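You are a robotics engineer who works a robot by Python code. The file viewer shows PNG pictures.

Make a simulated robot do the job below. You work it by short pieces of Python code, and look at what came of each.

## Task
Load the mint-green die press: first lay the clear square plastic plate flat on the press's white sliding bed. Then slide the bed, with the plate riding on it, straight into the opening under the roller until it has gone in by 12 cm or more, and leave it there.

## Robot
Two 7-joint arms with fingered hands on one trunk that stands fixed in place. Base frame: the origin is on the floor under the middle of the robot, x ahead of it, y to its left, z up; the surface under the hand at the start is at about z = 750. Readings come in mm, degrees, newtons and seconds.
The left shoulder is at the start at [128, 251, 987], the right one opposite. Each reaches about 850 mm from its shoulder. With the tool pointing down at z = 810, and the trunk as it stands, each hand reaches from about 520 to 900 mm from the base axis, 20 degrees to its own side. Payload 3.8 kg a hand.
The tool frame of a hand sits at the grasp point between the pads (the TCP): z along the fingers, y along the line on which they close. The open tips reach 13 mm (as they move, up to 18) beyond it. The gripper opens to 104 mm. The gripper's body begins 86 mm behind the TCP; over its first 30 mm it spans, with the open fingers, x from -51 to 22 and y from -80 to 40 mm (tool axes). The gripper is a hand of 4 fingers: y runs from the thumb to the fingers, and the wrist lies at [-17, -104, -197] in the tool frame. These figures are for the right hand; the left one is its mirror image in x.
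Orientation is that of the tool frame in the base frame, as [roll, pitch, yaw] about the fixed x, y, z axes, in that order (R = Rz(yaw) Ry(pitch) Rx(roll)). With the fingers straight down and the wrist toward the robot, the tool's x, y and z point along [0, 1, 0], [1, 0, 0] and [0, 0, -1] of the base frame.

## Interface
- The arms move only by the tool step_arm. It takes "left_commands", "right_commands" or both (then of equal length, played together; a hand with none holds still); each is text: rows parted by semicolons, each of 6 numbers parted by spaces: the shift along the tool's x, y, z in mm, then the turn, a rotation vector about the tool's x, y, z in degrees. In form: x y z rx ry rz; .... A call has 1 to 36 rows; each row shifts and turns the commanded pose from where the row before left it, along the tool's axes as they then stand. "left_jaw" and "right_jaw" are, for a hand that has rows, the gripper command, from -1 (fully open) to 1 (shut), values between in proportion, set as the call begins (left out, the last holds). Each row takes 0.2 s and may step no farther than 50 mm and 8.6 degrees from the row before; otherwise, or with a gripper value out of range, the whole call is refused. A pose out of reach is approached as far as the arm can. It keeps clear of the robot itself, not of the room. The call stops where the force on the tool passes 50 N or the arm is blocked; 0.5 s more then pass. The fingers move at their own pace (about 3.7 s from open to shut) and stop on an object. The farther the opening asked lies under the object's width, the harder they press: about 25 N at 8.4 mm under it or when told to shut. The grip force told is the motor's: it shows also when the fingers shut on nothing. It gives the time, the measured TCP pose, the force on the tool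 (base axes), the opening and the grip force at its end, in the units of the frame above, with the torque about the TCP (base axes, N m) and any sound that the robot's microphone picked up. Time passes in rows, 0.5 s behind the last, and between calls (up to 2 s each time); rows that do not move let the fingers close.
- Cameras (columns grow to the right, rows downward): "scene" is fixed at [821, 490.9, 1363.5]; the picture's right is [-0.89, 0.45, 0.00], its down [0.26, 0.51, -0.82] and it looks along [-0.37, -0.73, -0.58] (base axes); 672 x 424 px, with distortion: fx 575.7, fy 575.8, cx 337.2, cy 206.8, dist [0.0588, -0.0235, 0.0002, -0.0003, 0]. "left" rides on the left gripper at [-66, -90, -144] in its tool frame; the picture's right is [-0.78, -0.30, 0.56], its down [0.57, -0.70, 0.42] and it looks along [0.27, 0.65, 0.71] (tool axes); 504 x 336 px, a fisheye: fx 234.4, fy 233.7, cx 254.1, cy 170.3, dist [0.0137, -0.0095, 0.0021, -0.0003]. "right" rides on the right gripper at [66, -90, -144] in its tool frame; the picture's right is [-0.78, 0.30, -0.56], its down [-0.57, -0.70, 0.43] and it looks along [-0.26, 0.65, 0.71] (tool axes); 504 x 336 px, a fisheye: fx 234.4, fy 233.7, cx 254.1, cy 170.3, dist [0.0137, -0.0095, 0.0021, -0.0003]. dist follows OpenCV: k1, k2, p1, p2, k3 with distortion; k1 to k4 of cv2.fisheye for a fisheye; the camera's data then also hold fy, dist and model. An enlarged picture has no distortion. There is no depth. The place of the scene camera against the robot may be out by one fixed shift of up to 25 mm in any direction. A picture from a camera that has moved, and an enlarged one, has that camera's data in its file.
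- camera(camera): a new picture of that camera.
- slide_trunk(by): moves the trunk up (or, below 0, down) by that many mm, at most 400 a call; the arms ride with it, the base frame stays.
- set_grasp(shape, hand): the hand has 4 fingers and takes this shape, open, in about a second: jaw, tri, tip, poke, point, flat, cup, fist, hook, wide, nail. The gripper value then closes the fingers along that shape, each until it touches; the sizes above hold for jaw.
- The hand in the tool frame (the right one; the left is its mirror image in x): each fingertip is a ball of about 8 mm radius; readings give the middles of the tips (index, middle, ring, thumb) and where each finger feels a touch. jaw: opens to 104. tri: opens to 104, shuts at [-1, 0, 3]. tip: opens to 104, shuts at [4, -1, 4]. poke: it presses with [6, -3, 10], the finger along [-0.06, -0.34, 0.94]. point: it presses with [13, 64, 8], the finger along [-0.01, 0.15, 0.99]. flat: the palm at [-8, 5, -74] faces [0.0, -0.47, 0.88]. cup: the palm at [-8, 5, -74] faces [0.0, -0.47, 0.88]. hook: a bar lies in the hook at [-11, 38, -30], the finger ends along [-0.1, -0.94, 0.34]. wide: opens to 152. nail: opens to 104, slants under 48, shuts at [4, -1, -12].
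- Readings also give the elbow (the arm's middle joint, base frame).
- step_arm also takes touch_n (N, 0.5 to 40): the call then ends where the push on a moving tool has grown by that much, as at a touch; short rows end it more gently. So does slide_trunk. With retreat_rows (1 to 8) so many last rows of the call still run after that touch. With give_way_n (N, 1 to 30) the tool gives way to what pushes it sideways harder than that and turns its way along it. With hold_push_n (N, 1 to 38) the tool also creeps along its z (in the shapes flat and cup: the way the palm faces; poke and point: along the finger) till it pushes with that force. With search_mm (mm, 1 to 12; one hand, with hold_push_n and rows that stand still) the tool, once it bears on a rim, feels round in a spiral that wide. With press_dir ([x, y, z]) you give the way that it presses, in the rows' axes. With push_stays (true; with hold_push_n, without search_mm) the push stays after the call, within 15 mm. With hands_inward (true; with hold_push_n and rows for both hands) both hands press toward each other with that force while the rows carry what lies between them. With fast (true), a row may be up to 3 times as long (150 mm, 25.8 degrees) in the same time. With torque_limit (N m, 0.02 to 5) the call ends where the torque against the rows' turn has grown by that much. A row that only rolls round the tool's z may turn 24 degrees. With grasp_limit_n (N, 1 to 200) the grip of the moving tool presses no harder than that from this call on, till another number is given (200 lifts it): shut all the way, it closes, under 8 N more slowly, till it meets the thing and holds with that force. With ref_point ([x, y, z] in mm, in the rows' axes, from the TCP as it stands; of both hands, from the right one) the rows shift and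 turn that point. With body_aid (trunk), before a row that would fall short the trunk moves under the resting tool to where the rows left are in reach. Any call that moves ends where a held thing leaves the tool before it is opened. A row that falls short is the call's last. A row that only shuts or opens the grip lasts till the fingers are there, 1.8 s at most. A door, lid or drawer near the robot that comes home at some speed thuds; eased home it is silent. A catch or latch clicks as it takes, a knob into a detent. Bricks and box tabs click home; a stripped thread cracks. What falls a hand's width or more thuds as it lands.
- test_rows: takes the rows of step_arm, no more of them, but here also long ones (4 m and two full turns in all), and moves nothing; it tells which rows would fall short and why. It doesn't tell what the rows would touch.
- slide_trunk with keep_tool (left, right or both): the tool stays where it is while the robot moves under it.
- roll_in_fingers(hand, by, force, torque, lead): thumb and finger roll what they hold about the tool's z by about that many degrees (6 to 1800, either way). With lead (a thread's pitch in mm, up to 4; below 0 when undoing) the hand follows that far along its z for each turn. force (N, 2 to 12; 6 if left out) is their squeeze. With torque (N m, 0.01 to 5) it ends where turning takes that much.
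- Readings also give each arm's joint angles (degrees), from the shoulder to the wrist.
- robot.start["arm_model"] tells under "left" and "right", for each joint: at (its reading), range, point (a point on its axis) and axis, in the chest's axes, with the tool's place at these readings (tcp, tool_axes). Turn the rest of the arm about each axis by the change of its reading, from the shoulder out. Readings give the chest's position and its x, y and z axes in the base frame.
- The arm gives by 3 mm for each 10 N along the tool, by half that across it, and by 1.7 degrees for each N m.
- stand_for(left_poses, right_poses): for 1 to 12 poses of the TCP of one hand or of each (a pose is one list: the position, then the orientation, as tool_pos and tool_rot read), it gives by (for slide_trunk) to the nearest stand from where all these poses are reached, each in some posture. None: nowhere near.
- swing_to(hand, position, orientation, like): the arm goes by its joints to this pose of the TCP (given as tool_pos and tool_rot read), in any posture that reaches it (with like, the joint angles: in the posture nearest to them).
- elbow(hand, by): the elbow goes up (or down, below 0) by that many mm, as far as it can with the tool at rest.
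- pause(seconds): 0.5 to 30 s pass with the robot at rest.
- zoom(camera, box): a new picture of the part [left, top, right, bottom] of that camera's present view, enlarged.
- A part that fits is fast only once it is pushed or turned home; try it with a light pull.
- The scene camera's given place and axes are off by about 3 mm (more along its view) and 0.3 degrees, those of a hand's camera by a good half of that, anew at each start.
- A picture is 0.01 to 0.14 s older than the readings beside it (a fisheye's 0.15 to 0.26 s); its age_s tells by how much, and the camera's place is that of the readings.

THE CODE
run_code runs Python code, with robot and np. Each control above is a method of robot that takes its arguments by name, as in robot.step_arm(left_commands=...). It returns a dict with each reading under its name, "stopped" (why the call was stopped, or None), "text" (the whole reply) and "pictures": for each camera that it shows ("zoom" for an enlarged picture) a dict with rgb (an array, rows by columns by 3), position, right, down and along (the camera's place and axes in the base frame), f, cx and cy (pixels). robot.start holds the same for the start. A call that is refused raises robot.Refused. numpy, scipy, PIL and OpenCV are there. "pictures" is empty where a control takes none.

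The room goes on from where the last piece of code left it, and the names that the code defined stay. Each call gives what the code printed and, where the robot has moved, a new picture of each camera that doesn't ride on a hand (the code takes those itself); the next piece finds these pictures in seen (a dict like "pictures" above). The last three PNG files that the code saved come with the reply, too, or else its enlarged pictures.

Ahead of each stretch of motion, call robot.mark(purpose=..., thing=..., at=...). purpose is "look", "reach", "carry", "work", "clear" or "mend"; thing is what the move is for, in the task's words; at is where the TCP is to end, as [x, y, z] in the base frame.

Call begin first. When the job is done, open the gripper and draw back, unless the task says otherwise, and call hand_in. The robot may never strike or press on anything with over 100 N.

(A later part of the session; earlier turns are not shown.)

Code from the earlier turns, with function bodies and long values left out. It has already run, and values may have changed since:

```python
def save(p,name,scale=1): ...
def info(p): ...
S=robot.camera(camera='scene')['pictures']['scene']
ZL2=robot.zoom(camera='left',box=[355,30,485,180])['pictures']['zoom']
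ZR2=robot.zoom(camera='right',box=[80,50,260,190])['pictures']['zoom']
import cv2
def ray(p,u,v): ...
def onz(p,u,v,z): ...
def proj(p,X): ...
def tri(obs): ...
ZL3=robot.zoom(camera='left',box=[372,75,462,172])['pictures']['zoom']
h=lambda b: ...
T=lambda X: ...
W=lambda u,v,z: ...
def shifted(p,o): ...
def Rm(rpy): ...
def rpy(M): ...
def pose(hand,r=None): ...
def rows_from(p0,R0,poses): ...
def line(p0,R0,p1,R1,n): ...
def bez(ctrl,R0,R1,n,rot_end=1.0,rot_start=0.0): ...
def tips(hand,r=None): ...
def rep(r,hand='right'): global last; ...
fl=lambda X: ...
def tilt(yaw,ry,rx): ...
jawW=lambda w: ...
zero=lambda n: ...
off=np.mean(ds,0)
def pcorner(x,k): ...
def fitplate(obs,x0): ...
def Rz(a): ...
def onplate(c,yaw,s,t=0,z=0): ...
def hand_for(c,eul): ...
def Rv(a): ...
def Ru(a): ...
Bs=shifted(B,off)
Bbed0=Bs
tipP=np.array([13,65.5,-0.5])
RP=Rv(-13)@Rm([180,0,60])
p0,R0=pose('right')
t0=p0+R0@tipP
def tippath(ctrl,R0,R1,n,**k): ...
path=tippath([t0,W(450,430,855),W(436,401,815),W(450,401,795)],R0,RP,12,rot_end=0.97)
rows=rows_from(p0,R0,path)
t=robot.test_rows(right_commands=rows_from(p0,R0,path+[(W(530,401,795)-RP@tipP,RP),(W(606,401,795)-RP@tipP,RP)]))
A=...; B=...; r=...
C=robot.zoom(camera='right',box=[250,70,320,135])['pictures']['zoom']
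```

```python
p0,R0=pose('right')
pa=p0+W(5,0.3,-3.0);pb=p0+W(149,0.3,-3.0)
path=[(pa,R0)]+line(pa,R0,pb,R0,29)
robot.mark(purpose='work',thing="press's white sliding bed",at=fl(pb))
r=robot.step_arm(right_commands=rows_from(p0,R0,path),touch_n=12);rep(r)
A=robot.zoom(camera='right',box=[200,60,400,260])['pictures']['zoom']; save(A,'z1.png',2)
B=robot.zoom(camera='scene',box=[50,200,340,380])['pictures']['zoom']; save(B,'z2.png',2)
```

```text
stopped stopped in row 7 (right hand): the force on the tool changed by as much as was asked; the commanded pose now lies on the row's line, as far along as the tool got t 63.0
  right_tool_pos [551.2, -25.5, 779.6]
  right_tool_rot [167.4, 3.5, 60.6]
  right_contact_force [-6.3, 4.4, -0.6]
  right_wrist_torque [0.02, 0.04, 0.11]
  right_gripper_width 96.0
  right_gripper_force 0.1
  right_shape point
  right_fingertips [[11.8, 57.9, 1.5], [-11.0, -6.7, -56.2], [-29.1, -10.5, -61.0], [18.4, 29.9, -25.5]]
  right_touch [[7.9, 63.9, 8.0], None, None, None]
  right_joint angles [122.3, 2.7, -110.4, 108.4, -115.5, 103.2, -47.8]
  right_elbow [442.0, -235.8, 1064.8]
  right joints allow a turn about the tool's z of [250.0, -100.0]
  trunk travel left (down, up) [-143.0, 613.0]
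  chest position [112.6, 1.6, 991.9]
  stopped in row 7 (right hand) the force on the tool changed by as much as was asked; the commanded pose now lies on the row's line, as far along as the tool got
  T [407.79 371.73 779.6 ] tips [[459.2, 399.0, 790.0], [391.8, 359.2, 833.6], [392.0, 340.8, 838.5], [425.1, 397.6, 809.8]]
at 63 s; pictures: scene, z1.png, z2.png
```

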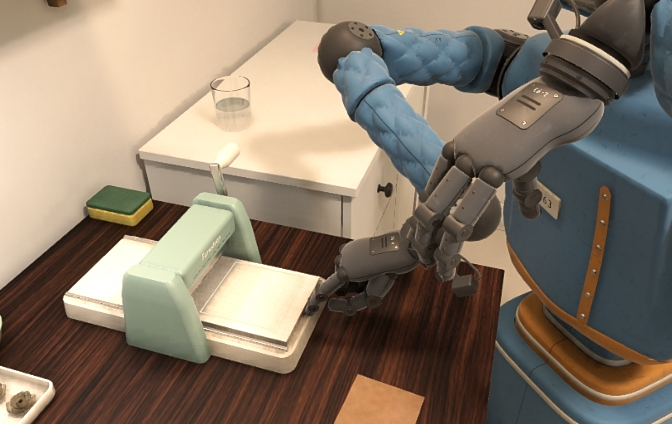

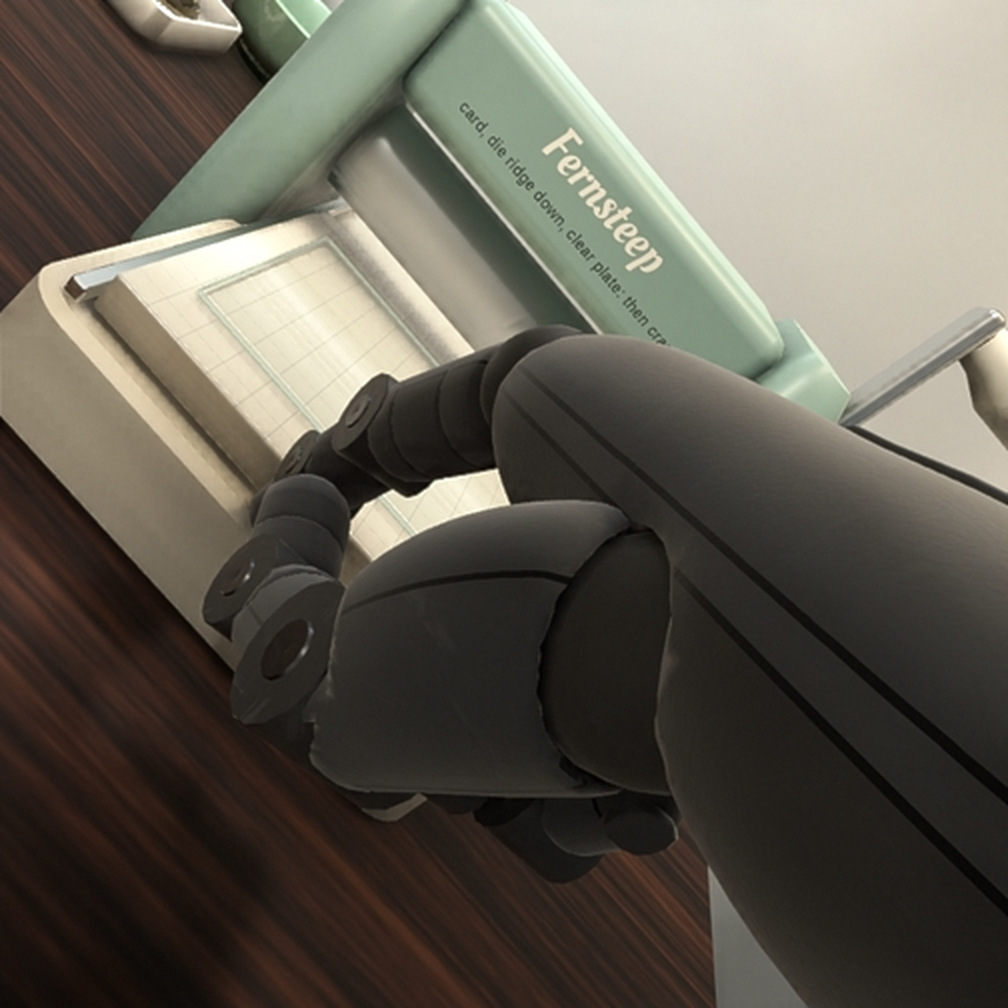

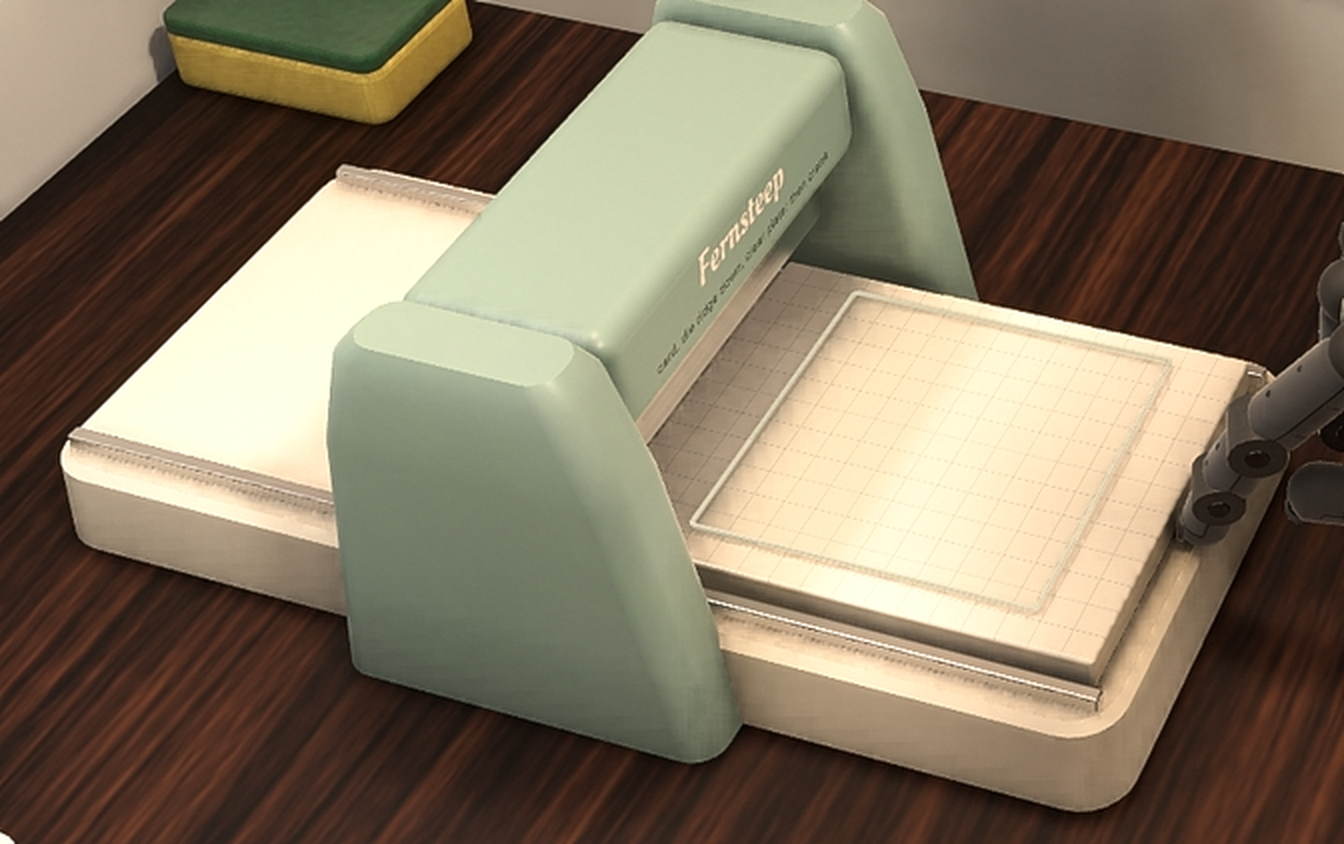

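```python
B=robot.zoom(camera='scene',box=[180,235,340,365])['pictures']['zoom']; save(B,'z2.png',2)
def track(P0,P1,c,w=14,s=25):
    g0=cv2.cvtColor(P0['rgb'].astype(np.uint8),cv2.COLOR_RGB2GRAY);g1=cv2.cvtColor(P1['rgb'].astype(np.uint8),cv2.COLOR_RGB2GRAY)
    u,v=int(c[0]),int(c[1]);k=4
    t=cv2.resize(g0[v-w:v+w,u-w:u+w],None,fx=k,fy=k,interpolation=cv2.INTER_CUBIC);im=cv2.resize(g1[v-s:v+s,u-s:u+s],None,fx=k,fy=k,interpolation=cv2.INTER_CUBIC)
    m=cv2.matchTemplate(im,t,cv2.TM_CCOEFF_NORMED);_,sc_,_,l=cv2.minMaxLoc(m)
    return np.array(l)/k-(s-w),sc_
for n,c,z in [('plate NL',(384,309),795),('plate FL',(150,246),795),('bed grid',(300,220),794),('cheek',(140,396),752),('text',(175,45),865)]:
    d,s_=track(Bbed0,B,c);print(n,d,round(s_,2),T(onz(Bbed0,c[0]+d[0],c[1]+d[1],z)-onz(Bbed0,*c,z)))
S2=robot.camera(camera='scene')['pictures']['scene']
d,s_=track(S,S2,(232,157),11,25);print(d,s_)
def onv(p,u,v,vv):
    o,d=ray(p,u,v);o=T(o);d=T(d);return o+d*(vv-o[1])/d[1]
Ss=shifted(S,off);print(onv(Ss,232,157,258),onv(Ss,232+d[0],157+d[1],258))
C=robot.zoom(camera='scene',box=[290,285,350,330])['pictures']['zoom']; save(C,'z3.png',2)
```

```text
plate NL [-7.25 -4.5 ] 0.36 [ 3.75 -1.33  0.  ]
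plate FL [-3.25 -0.75] 0.95 [1.51 0.04 0.  ]
bed grid [-11.  -4.] 0.42 [ 5.5  -0.73  0.  ]
cheek [0. 0.] 0.99 [0. 0. 0.]
text [0. 0.] 1.0 [0. 0. 0.]
[-6.75 -0.75] 0.9587368965148926
[638.91 258.   920.26] [650.35 258.   919.49]
at 63 s; pictures: z2.png, z3.png
```

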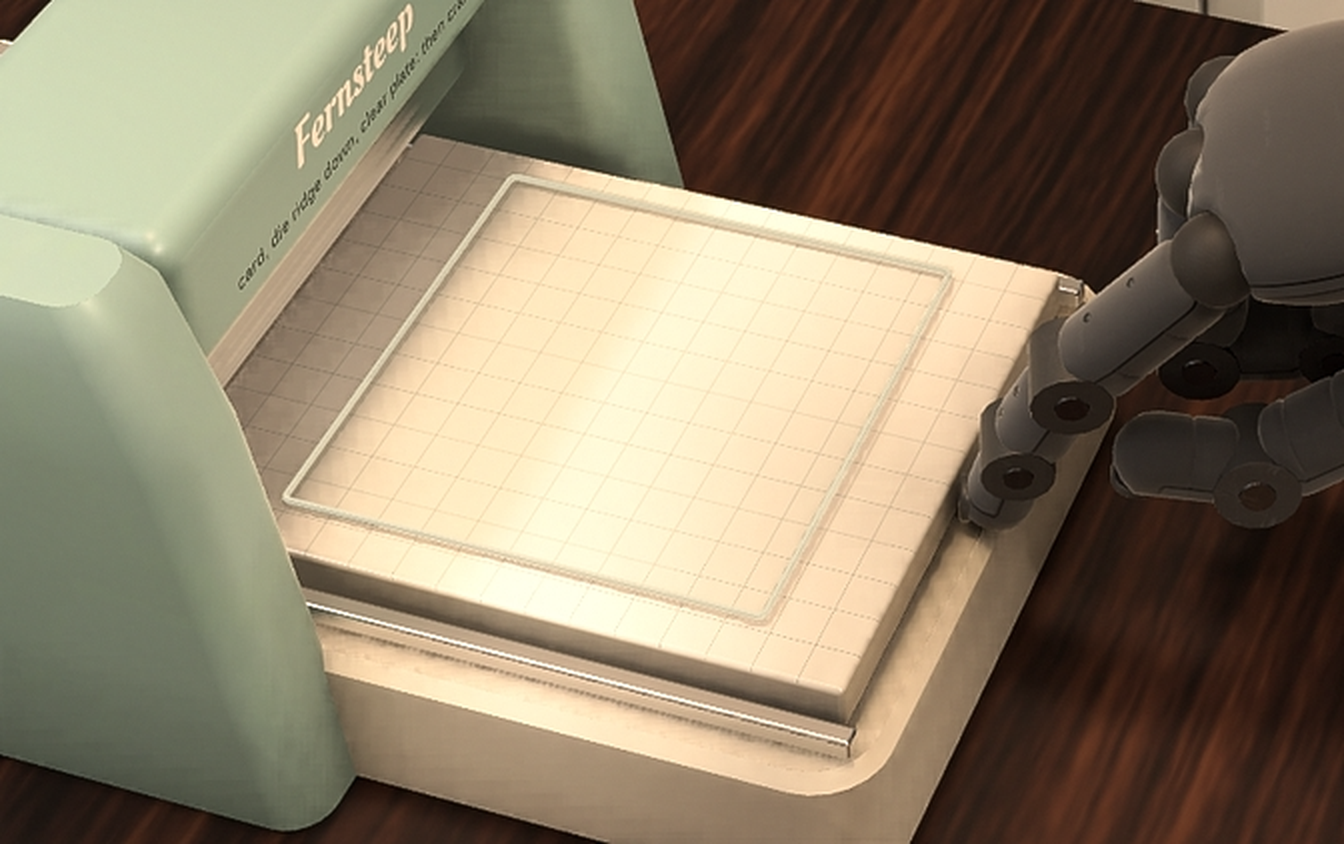

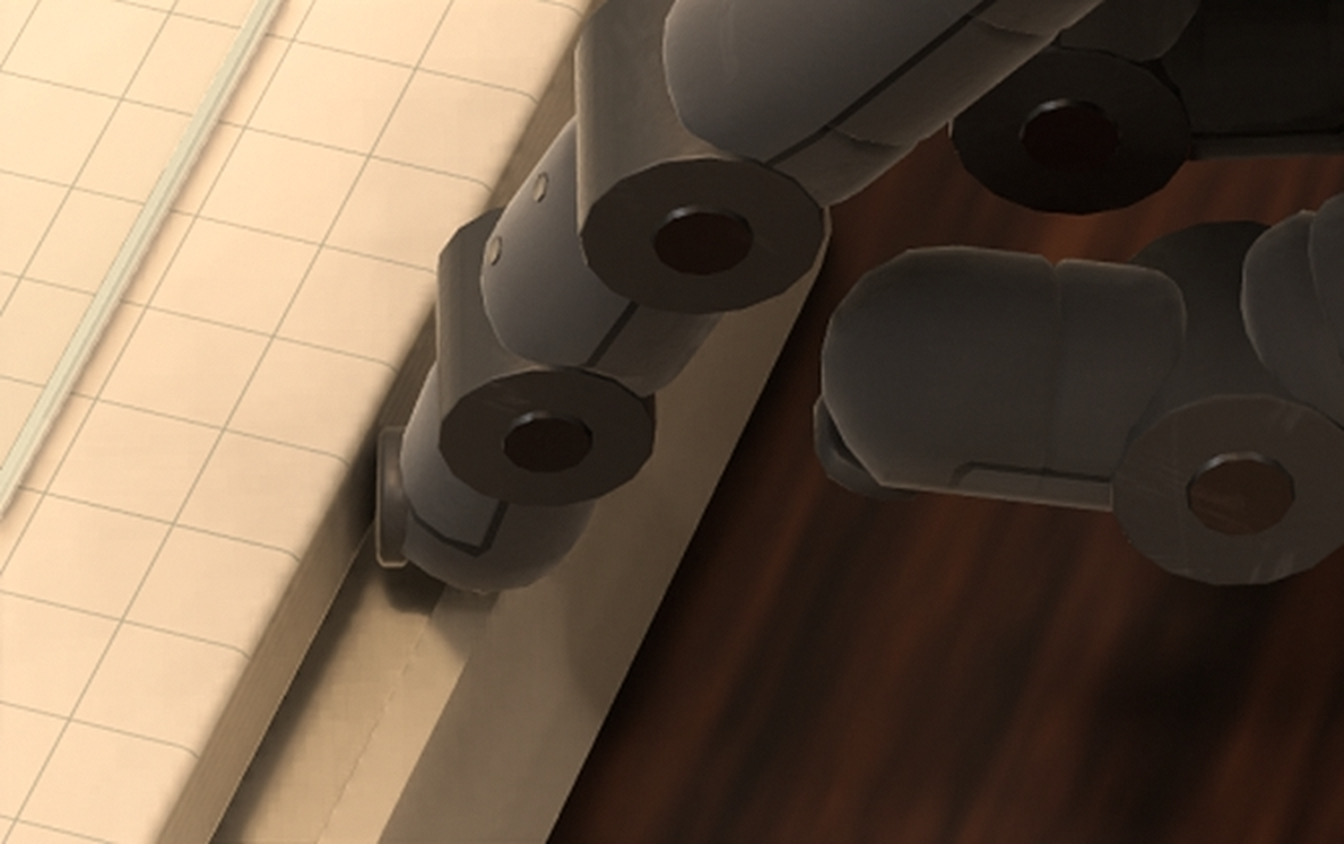

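```python
p0,R0=pose('right')
path=line(p0,R0,p0+W(6,0,1.5),R0,3)+line(p0+W(6,0,1.5),R0,p0+W(26,0,1.5),R0,10)
r=robot.step_arm(right_commands=rows_from(p0,R0,path),touch_n=13);rep(r)
B=robot.zoom(camera='scene',box=[180,235,340,365])['pictures']['zoom']; save(B,'z2.png',2)
for n,c,z in [('cheek',(140,396),752),('text',(175,45),865)]:
    d,s_=track(Bbed0,B,c);print(n,d,round(s_,2),T(onz(Bbed0,c[0]+d[0],c[1]+d[1],z)-onz(Bbed0,*c,z)))
```

```text
stopped None t 66.0
  right_tool_pos [568.3, -42.7, 779.5]
  right_tool_rot [167.7, 3.4, 60.6]
  right_contact_force [-9.2, 7.9, -0.6]
  right_wrist_torque [-0.05, -0.03, 0.29]
  right_gripper_width 96.0
  right_gripper_force 0.1
  right_shape point
  right_fingertips [[13.1, 62.0, -0.2], [-11.0, -6.7, -56.2], [-29.1, -10.5, -61.0], [18.4, 29.9, -25.5]]
  right_touch [[8.9, 70.0, 6.4], None, None, None]
  right_joint angles [122.6, 5.9, -111.6, 108.2, -116.9, 100.8, -50.4]
  right_elbow [440.6, -254.1, 1064.5]
  right joints allow a turn about the tool's z of [260.0, -100.0]
  trunk travel left (down, up) [-143.0, 613.0]
  chest position [113.0, 0.8, 992.2]
  T [432.04 371.66 779.5 ] tips [[486.6, 401.3, 792.1], [416.3, 359.2, 833.5], [416.5, 340.7, 838.5], [449.5, 397.5, 809.6]]
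cheek [0. 0.] 0.99 [0. 0. 0.]
text [0. 0.] 1.0 [0. 0. 0.]
at 66 s; pictures: scene, z2.png
```

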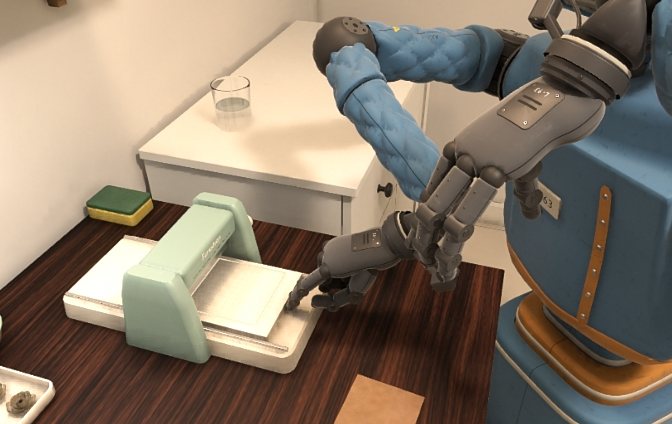

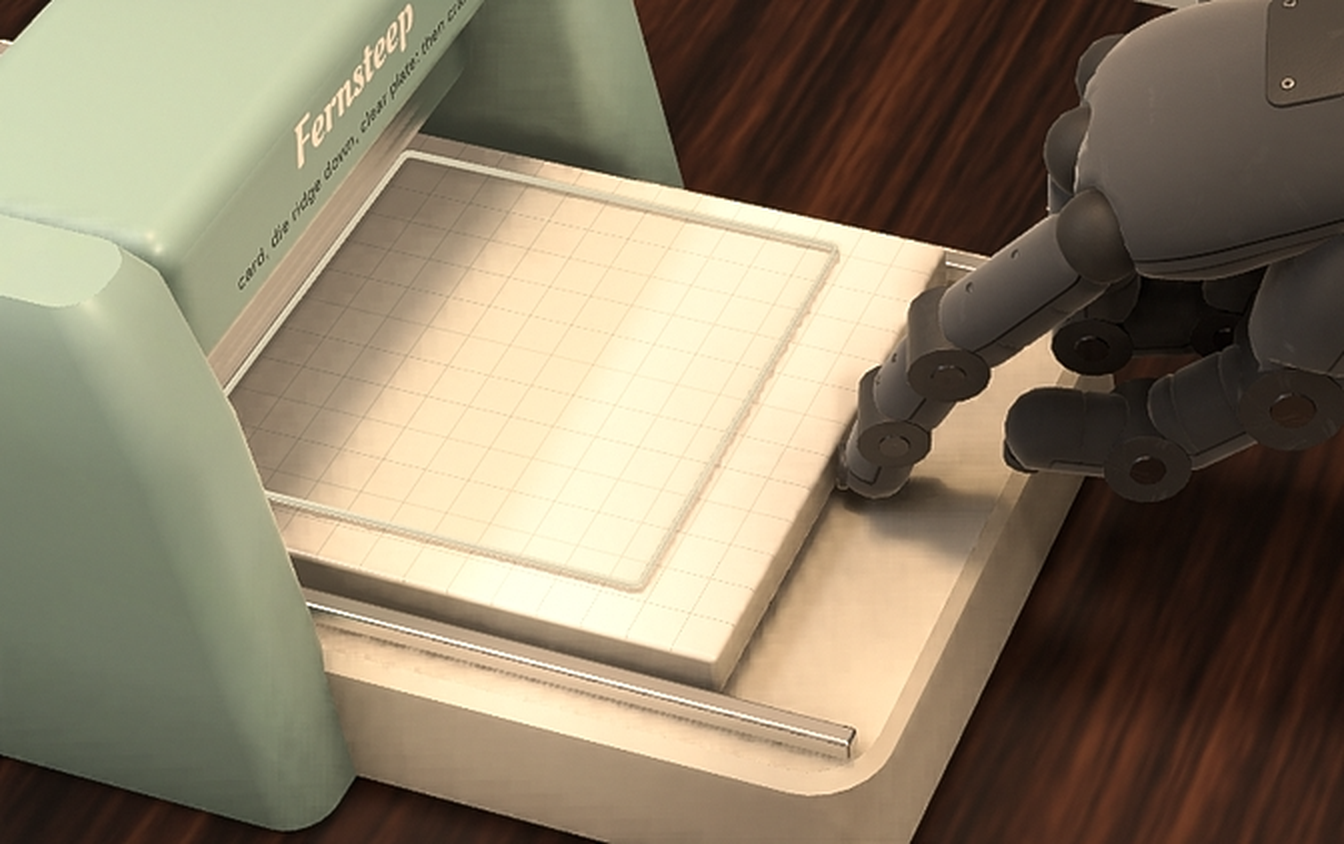

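```python
print('travel',T(onz(Bbed0,*h((718,661)),793.5)-onz(Bbed0,*h((851,695)),793.5)))
p0,R0=pose('right')
path=line(p0,R0,p0+W(108,0,0.5),R0,36)
robot.mark(purpose='work',thing="press's white sliding bed",at=fl(path[-1][0]))
r=robot.step_arm(right_commands=rows_from(p0,R0,path),touch_n=15);rep(r)
B=robot.zoom(camera='scene',box=[50,200,340,380])['pictures']['zoom']; save(B,'z2.png',2)
C=robot.zoom(camera='left',box=[372,75,462,172])['pictures']['zoom']; save(C,'z3.png',2)
```

```text
travel [28.6   0.02  0.  ]
stopped None t 74.0
  right_tool_pos [643.7, -119.3, 780.5]
  right_tool_rot [168.0, 3.5, 60.6]
  right_contact_force [-5.5, 7.4, -2.8]
  right_wrist_torque [0.01, 0.11, 0.29]
  right_gripper_width 0.0
  right_gripper_force 0.1
  right_shape point
  right_fingertips [[13.5, 67.4, -2.2], [-11.0, -6.7, -56.2], [-29.1, -10.5, -61.0], [18.4, 29.9, -25.5]]
  right_touch [[9.1, 74.2, 3.2], None, None, None]
  right_joint angles [123.7, 17.5, -116.1, 103.4, -122.6, 90.1, -62.8]
  right_elbow [429.8, -324.2, 1065.5]
  right joints allow a turn about the tool's z of [270.0, -80.0]
  trunk travel left (down, up) [-143.0, 613.0]
  chest position [113.6, 1.3, 991.6]
  T [539.52 370.81 780.5 ] tips [[598.7, 402.3, 795.8], [524.0, 358.5, 834.7], [524.3, 340.0, 839.7], [557.1, 396.8, 810.5]]
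at 74 s; pictures: scene, z2.png, z3.png
```

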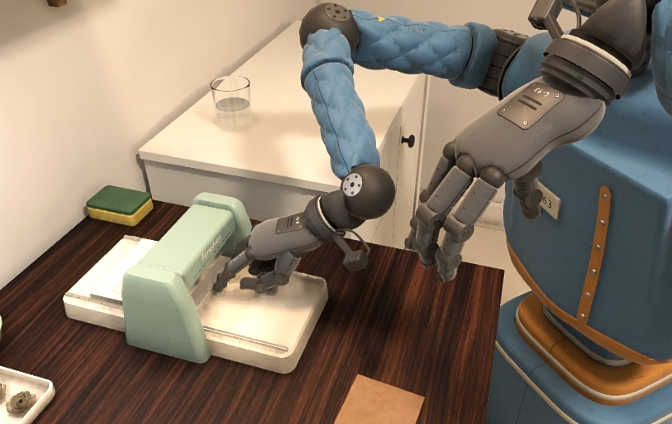

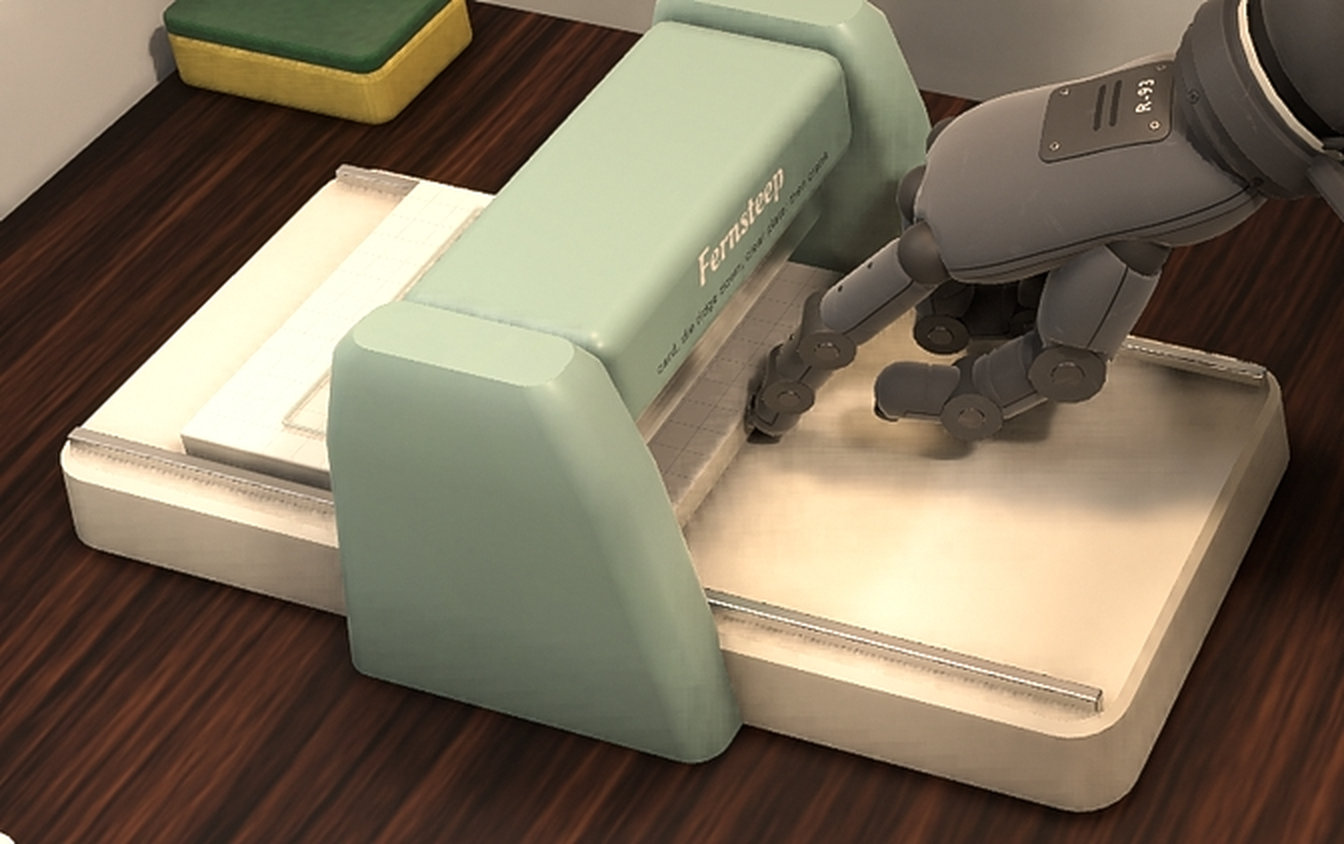

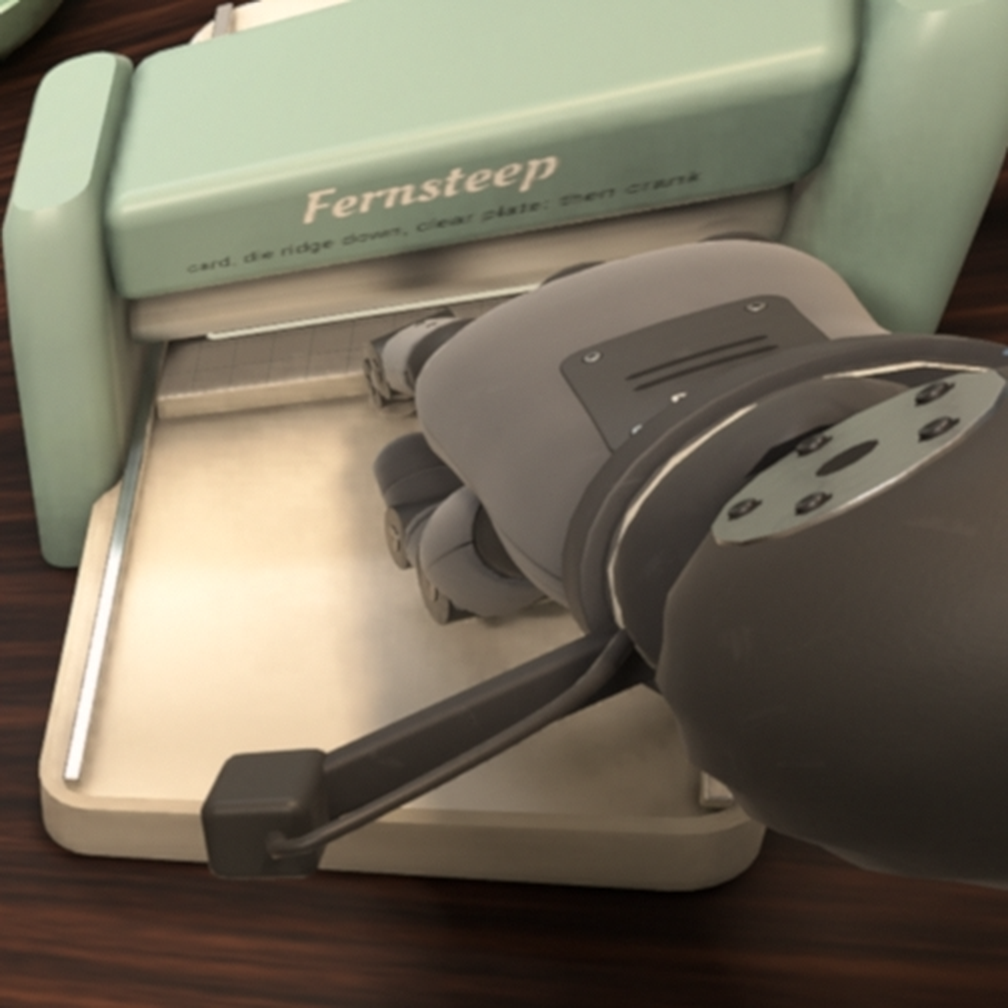

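```python
Bs=shifted(B,off)
print('bed FL',T(onz(Bs,*h((181,433)),793.5)),'plate FL',T(onz(Bs,*h((285,422)),795.5)),'was',T(onz(Bbed0,*h((293,499)),795.5)))
print('bed near edge',T(onz(Bs,*h((700,470)),793.5)),'was',T(onz(Bbed0,*h((851,695)),793.5)))
print('left cam',T(onz(C,*h((158,402)),793.5)),'was',T(onz(ZL3,*h((82,767)),793.5)),'plate NL',T(onz(C,*h((209,336)),795.5)))
p0,R0=pose('right')
pR=W(420,320,930);RR=Rm([180,0,85])
path=bez([p0,p0+W(-70,0,5),pR+W(10,15,-80),pR],R0,RR,10,1,0.2)
rows=rows_from(p0,R0,path);print(robot.test_rows(right_commands=rows)['text'])
print([T(p+Rq@tipP).round(0).tolist() for p,Rq in path])
```

```text
bed FL [767.77 469.91 793.5 ] plate FL [739.05 457.7  795.5 ] was [599.01 457.22 795.5 ]
bed near edge [610.58 435.22 793.5 ] was [468.89 468.99 793.5 ]
left cam [606.23 466.48 793.5 ] was [466.35 465.05 793.5 ] plate NL [630.12 455.14 795.5 ]
every row is in reach
right fingertips at the last pose, as now bent (base frame): [[593.0, -67.0, 933.0], [517.0, -83.0, 986.0], [512.0, -101.0, 991.0], [557.0, -57.0, 956.0]]
[[586.0, 401.0, 795.0], [569.0, 399.0, 800.0], [548.0, 396.0, 809.0], [526.0, 393.0, 823.0], [506.0, 388.0, 841.0], [491.0, 383.0, 862.0], [479.0, 379.0, 884.0], [470.0, 375.0, 904.0], [465.0, 373.0, 920.0], [462.0, 372.0, 930.0]]
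at 74 s; pictures: scene
```

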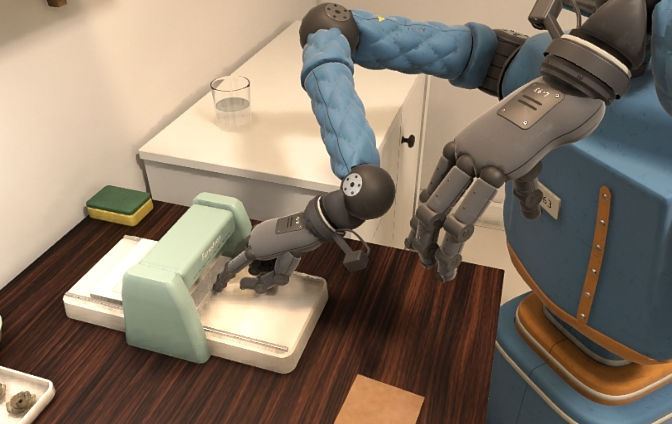

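```python
robot.mark(purpose='clear',thing="press's white sliding bed",at=fl(pR))
r=robot.step_arm(right_commands=rows);rep(r)
r=robot.set_grasp(shape='jaw',hand='right');rep(r)
B0=B
B=robot.zoom(camera='scene',box=[50,200,340,380])['pictures']['zoom']; save(B,'z2.png',2)
print(track(B0,B,(92,217)),track(B0,B,(143,211)))
L2=robot.camera(camera='left')['pictures']['left'];save(L2,'l.png',2)
```

```text
stopped None t 77.0
  right_tool_pos [525.0, -73.8, 930.5]
  right_tool_rot [179.5, 0.4, 84.0]
  right_contact_force [-0.7, 0.1, 0.1]
  right_wrist_torque [0.02, 0.04, 0.03]
  right_gripper_width 95.8
  right_gripper_force 0.0
  right_shape point
  right_fingertips [[12.7, 63.2, -1.6], [-11.0, -6.7, -56.2], [-29.1, -10.5, -61.0], [18.4, 29.9, -25.5]]
  right_joint angles [138.4, 27.9, -95.4, 120.1, -98.6, 89.5, -82.8]
  right_elbow [385.1, -378.0, 1141.0]
  right joints allow a turn about the tool's z of [280.0, -70.0]
  trunk travel left (down, up) [-143.0, 613.0]
  chest position [112.9, 1.0, 992.9]
  T [423.42 319.05 930.5 ] tips [[464.5, 368.7, 932.6], [424.5, 306.3, 986.7], [432.9, 289.8, 991.6], [434.8, 352.2, 956.1]]
stopped None t 77.9
  right_tool_pos [524.8, -73.9, 930.0]
  right_tool_rot [179.5, 0.4, 84.0]
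  right_contact_force [-0.6, -0.1, 0.6]
  right_wrist_torque [-0.03, -0.01, 0.02]
  right_gripper_width 91.9
  right_gripper_force 0.0
  right_shape jaw
  right_fingertips [[11.9, 59.1, 3.7], [-11.0, 55.8, 4.1], [-33.8, 51.5, 3.3], [1.5, -55.6, 1.8]]
  right_joint angles [138.4, 27.9, -95.5, 120.2, -98.7, 89.5, -82.7]
  right_elbow [385.1, -378.0, 1141.0]
  trunk travel left (down, up) [-143.0, 613.0]
  chest position [112.8, 1.0, 992.9]
  T [423.34 318.83 930.  ] tips [[461.8, 365.3, 926.7], [473.7, 345.4, 926.5], [484.7, 325.0, 927.4], [379.2, 285.0, 927.7]]
(array([0., 0.]), 0.9992929697036743) (array([0., 0.]), 0.9910832643508911)
at 79 s; pictures: scene, z2.png, l.png
```

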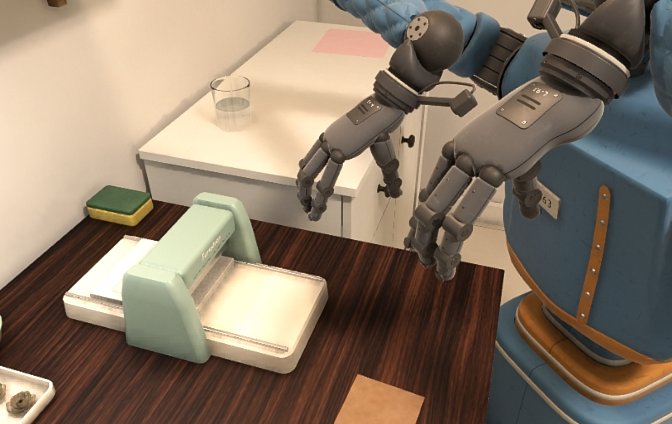

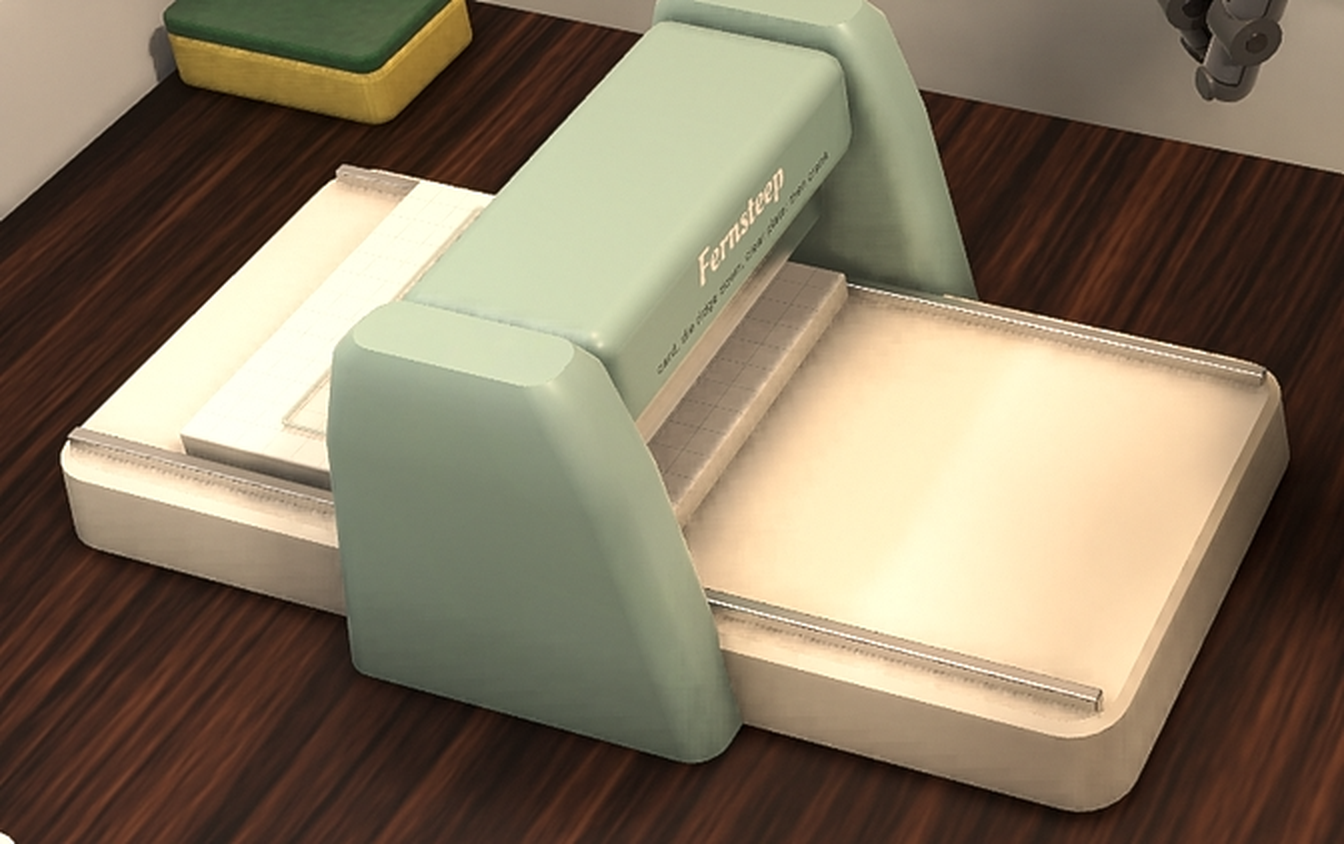

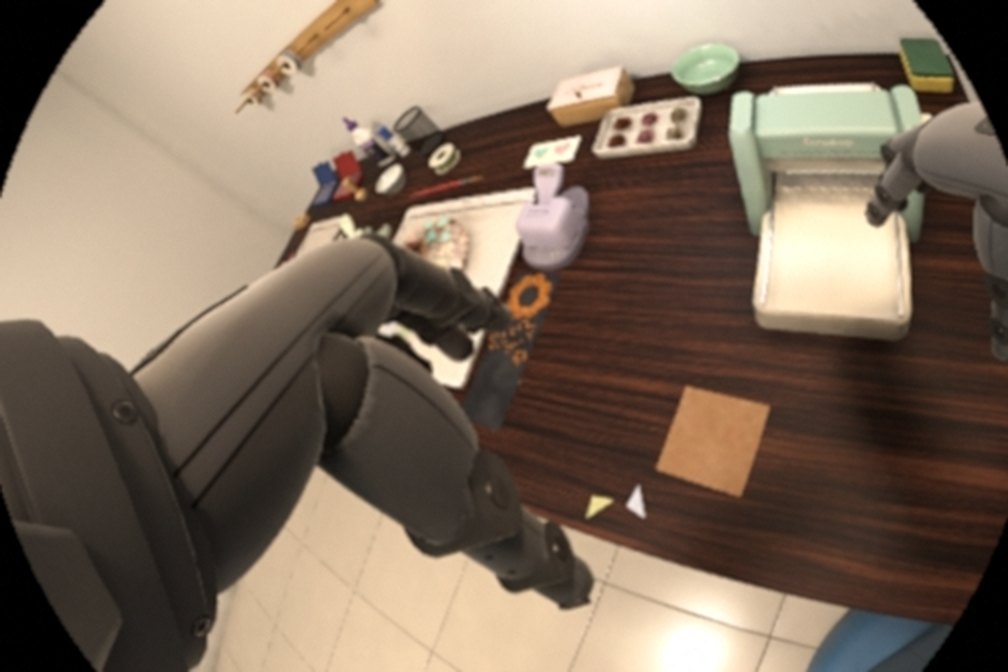

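Request:
hand_in()

```text
Handed in.
```

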